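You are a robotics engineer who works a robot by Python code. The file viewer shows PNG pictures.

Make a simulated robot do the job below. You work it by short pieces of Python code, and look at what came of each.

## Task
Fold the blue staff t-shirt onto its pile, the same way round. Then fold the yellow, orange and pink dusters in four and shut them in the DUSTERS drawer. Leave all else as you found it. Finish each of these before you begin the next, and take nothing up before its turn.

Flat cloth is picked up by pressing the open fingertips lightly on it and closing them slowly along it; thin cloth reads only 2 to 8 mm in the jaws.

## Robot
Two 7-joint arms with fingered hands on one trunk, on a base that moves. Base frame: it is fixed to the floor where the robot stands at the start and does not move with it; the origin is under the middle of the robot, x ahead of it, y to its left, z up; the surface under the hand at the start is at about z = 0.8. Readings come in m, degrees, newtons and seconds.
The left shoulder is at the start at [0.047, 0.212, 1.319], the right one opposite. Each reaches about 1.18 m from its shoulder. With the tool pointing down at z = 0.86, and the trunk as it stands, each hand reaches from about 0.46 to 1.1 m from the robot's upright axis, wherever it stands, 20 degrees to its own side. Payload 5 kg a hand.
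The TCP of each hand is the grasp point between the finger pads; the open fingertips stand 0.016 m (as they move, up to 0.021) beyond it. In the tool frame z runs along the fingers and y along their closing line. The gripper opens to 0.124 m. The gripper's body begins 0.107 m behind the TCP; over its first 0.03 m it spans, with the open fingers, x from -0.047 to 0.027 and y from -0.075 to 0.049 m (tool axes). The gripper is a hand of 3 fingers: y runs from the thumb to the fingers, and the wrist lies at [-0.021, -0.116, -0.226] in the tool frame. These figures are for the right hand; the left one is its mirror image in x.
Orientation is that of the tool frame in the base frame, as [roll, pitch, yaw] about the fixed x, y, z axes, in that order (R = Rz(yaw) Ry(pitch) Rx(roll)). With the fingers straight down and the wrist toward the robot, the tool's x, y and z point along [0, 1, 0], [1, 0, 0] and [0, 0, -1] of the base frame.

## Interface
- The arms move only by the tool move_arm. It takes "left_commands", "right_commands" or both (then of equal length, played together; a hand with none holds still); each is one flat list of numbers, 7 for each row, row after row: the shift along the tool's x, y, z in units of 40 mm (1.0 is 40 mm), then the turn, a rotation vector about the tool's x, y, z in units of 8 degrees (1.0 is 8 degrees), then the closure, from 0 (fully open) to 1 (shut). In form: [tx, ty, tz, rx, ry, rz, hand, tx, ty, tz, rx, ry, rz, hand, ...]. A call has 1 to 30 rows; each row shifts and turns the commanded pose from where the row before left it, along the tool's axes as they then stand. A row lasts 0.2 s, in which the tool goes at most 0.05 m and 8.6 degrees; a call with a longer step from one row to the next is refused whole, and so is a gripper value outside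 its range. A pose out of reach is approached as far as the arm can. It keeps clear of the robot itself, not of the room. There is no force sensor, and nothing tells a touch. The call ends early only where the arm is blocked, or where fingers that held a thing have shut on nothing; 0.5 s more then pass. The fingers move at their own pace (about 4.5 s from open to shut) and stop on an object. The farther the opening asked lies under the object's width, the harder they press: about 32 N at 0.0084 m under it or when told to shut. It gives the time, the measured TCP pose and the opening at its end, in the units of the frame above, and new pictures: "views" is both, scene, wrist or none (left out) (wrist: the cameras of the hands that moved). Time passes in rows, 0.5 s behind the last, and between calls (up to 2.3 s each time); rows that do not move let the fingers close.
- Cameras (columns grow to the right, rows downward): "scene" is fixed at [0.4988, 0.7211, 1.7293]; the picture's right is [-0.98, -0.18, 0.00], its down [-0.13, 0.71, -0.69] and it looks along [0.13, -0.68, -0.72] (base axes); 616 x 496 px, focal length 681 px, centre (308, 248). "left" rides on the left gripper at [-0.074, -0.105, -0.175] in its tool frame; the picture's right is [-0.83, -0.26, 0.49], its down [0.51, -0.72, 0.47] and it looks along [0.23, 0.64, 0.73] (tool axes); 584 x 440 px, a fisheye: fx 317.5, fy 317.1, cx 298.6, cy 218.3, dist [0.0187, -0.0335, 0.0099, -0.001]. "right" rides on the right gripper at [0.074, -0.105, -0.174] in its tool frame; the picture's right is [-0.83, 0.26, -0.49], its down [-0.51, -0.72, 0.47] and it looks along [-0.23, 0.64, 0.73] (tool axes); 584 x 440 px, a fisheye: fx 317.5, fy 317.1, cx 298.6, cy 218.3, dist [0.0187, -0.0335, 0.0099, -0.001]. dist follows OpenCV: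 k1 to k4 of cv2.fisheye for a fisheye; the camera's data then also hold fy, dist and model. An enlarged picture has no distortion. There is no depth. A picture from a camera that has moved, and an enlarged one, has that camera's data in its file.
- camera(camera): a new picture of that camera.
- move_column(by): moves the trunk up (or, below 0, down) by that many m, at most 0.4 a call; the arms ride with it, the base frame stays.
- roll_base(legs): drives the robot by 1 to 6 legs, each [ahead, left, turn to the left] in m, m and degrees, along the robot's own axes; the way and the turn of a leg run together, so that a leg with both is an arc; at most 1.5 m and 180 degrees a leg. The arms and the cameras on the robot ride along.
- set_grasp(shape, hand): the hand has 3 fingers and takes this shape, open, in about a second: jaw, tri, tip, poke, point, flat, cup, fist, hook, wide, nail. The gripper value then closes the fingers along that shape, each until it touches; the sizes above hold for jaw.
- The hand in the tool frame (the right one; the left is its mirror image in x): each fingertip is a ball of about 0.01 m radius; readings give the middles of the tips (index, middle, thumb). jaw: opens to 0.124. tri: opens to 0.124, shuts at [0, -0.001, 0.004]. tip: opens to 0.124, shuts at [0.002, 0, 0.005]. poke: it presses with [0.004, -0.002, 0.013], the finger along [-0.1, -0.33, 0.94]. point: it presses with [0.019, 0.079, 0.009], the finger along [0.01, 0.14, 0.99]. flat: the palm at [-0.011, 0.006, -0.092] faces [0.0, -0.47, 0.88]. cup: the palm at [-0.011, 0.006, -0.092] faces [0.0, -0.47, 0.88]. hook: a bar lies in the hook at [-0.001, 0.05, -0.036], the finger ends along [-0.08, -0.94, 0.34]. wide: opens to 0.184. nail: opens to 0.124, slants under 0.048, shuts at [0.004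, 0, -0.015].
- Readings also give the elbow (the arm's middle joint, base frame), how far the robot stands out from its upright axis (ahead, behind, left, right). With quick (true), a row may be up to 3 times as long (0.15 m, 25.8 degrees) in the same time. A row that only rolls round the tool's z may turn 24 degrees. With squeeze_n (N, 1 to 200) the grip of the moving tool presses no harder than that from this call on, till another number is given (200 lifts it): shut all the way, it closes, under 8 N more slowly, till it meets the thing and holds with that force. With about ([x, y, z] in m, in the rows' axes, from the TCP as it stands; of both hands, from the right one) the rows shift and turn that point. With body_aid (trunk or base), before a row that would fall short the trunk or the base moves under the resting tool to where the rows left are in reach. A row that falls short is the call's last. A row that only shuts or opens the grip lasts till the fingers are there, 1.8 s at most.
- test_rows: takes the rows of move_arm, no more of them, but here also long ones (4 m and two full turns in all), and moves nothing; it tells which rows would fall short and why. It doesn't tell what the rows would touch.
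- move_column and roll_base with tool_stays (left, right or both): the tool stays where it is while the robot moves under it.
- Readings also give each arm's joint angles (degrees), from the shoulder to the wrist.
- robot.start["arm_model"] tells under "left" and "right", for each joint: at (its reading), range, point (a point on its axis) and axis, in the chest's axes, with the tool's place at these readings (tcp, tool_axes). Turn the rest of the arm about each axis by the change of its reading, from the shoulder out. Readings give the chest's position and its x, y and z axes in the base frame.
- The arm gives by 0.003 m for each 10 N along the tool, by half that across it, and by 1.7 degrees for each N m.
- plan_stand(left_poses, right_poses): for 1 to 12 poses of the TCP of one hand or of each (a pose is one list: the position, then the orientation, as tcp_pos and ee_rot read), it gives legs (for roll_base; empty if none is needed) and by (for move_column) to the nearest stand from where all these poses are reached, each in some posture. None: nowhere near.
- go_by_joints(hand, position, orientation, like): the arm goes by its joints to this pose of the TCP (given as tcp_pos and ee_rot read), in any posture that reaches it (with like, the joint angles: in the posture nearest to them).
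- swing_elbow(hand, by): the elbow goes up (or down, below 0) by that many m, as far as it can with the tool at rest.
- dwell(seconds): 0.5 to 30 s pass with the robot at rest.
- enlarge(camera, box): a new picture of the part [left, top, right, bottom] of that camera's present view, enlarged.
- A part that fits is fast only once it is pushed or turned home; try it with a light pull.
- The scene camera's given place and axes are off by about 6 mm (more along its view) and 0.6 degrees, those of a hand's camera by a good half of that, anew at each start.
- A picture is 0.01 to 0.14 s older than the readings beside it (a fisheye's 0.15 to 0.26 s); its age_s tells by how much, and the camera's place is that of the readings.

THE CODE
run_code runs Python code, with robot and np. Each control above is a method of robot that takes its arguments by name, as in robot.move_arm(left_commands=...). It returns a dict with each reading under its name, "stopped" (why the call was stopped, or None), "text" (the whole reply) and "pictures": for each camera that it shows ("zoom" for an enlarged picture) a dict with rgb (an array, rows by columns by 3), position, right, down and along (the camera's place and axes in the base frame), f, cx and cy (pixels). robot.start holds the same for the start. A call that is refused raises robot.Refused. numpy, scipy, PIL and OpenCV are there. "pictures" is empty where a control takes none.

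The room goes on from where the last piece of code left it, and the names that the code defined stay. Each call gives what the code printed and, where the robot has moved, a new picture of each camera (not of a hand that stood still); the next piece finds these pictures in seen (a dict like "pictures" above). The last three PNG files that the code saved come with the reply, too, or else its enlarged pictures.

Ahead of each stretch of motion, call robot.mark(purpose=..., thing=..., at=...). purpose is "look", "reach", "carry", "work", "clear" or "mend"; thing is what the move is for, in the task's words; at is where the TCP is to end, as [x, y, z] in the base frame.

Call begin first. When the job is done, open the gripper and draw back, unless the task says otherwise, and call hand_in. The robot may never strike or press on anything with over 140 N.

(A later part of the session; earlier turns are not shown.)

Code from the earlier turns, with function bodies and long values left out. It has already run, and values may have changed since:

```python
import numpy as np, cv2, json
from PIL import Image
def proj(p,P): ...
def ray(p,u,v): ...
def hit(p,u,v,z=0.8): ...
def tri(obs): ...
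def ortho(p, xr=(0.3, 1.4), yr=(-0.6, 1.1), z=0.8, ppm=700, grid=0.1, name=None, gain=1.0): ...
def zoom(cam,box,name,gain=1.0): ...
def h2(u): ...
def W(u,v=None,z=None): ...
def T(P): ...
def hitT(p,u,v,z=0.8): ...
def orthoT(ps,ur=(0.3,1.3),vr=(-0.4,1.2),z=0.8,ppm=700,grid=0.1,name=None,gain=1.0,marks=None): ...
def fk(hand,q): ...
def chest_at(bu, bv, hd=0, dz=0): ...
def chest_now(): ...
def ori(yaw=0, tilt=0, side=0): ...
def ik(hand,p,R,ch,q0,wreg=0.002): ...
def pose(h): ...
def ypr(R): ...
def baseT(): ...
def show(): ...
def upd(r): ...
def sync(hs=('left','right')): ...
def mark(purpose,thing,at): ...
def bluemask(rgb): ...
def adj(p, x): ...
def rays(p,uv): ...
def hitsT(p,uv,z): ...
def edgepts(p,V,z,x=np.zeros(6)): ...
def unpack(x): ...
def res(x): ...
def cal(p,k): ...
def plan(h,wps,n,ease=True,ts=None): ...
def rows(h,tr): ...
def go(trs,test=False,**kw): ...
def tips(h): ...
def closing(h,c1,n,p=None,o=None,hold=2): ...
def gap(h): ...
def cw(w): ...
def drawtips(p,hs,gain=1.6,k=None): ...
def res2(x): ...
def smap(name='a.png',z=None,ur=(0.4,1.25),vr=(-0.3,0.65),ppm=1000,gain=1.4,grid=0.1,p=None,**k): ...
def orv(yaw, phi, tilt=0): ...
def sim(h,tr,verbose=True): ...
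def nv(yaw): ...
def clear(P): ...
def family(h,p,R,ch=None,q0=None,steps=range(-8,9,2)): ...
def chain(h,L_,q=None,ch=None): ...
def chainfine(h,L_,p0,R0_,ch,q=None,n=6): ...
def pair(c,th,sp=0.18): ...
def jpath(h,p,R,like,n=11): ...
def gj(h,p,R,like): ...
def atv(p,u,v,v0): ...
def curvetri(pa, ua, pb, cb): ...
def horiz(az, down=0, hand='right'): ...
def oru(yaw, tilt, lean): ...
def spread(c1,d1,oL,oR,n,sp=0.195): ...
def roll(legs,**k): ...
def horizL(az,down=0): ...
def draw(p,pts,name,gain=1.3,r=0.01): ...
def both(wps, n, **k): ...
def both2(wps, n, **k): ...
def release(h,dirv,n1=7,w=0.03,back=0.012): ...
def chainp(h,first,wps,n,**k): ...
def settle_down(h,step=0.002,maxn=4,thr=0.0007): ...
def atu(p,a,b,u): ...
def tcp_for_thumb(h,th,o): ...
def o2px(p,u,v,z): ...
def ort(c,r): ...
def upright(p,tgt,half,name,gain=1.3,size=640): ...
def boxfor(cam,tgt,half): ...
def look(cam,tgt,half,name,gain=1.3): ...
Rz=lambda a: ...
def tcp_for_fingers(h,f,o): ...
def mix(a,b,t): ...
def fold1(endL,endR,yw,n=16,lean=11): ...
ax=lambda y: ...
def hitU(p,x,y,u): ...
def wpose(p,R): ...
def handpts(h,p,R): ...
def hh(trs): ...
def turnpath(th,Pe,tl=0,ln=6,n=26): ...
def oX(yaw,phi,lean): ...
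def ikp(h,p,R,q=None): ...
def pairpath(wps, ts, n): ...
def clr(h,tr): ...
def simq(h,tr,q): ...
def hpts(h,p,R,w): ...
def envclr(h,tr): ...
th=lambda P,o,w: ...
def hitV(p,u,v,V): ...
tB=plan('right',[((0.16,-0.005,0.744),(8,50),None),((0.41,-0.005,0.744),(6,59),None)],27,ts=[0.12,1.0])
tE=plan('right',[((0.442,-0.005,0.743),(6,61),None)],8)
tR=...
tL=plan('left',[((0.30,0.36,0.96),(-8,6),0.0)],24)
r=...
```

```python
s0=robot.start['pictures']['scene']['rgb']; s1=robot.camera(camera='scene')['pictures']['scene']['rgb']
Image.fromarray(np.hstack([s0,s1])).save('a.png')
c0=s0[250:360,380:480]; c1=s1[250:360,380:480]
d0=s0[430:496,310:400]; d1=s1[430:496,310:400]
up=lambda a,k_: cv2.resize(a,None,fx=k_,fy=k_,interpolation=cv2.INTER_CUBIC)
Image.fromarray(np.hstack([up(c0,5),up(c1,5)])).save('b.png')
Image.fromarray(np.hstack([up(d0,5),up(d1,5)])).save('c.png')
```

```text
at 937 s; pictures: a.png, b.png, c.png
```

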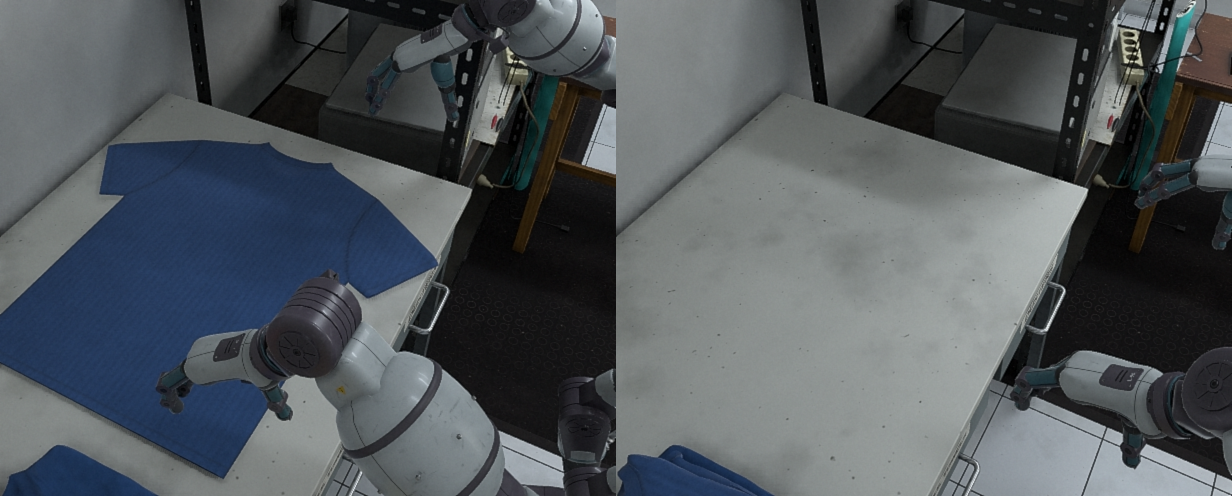

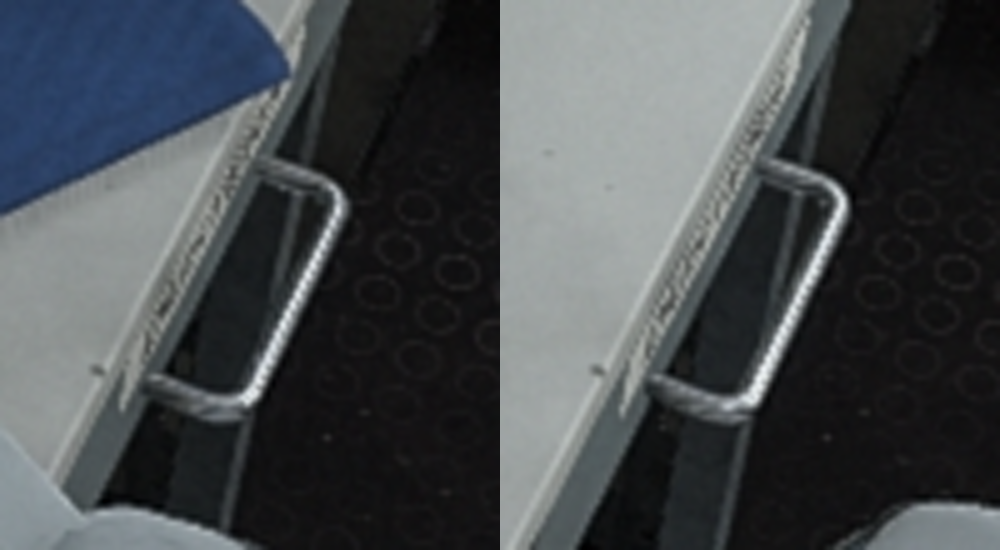

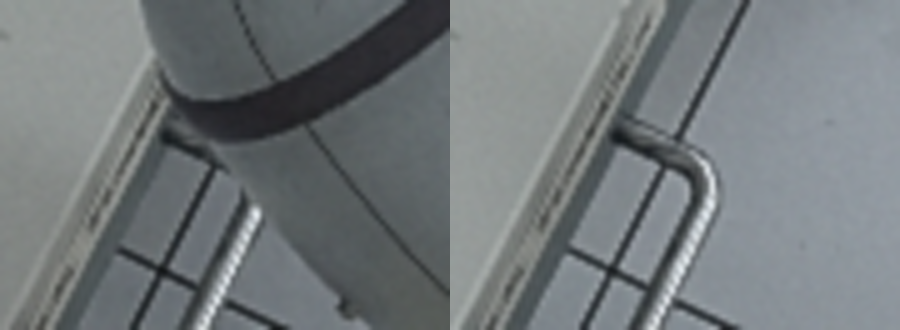

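Request:
hand_in()

```text
Handed in.
```

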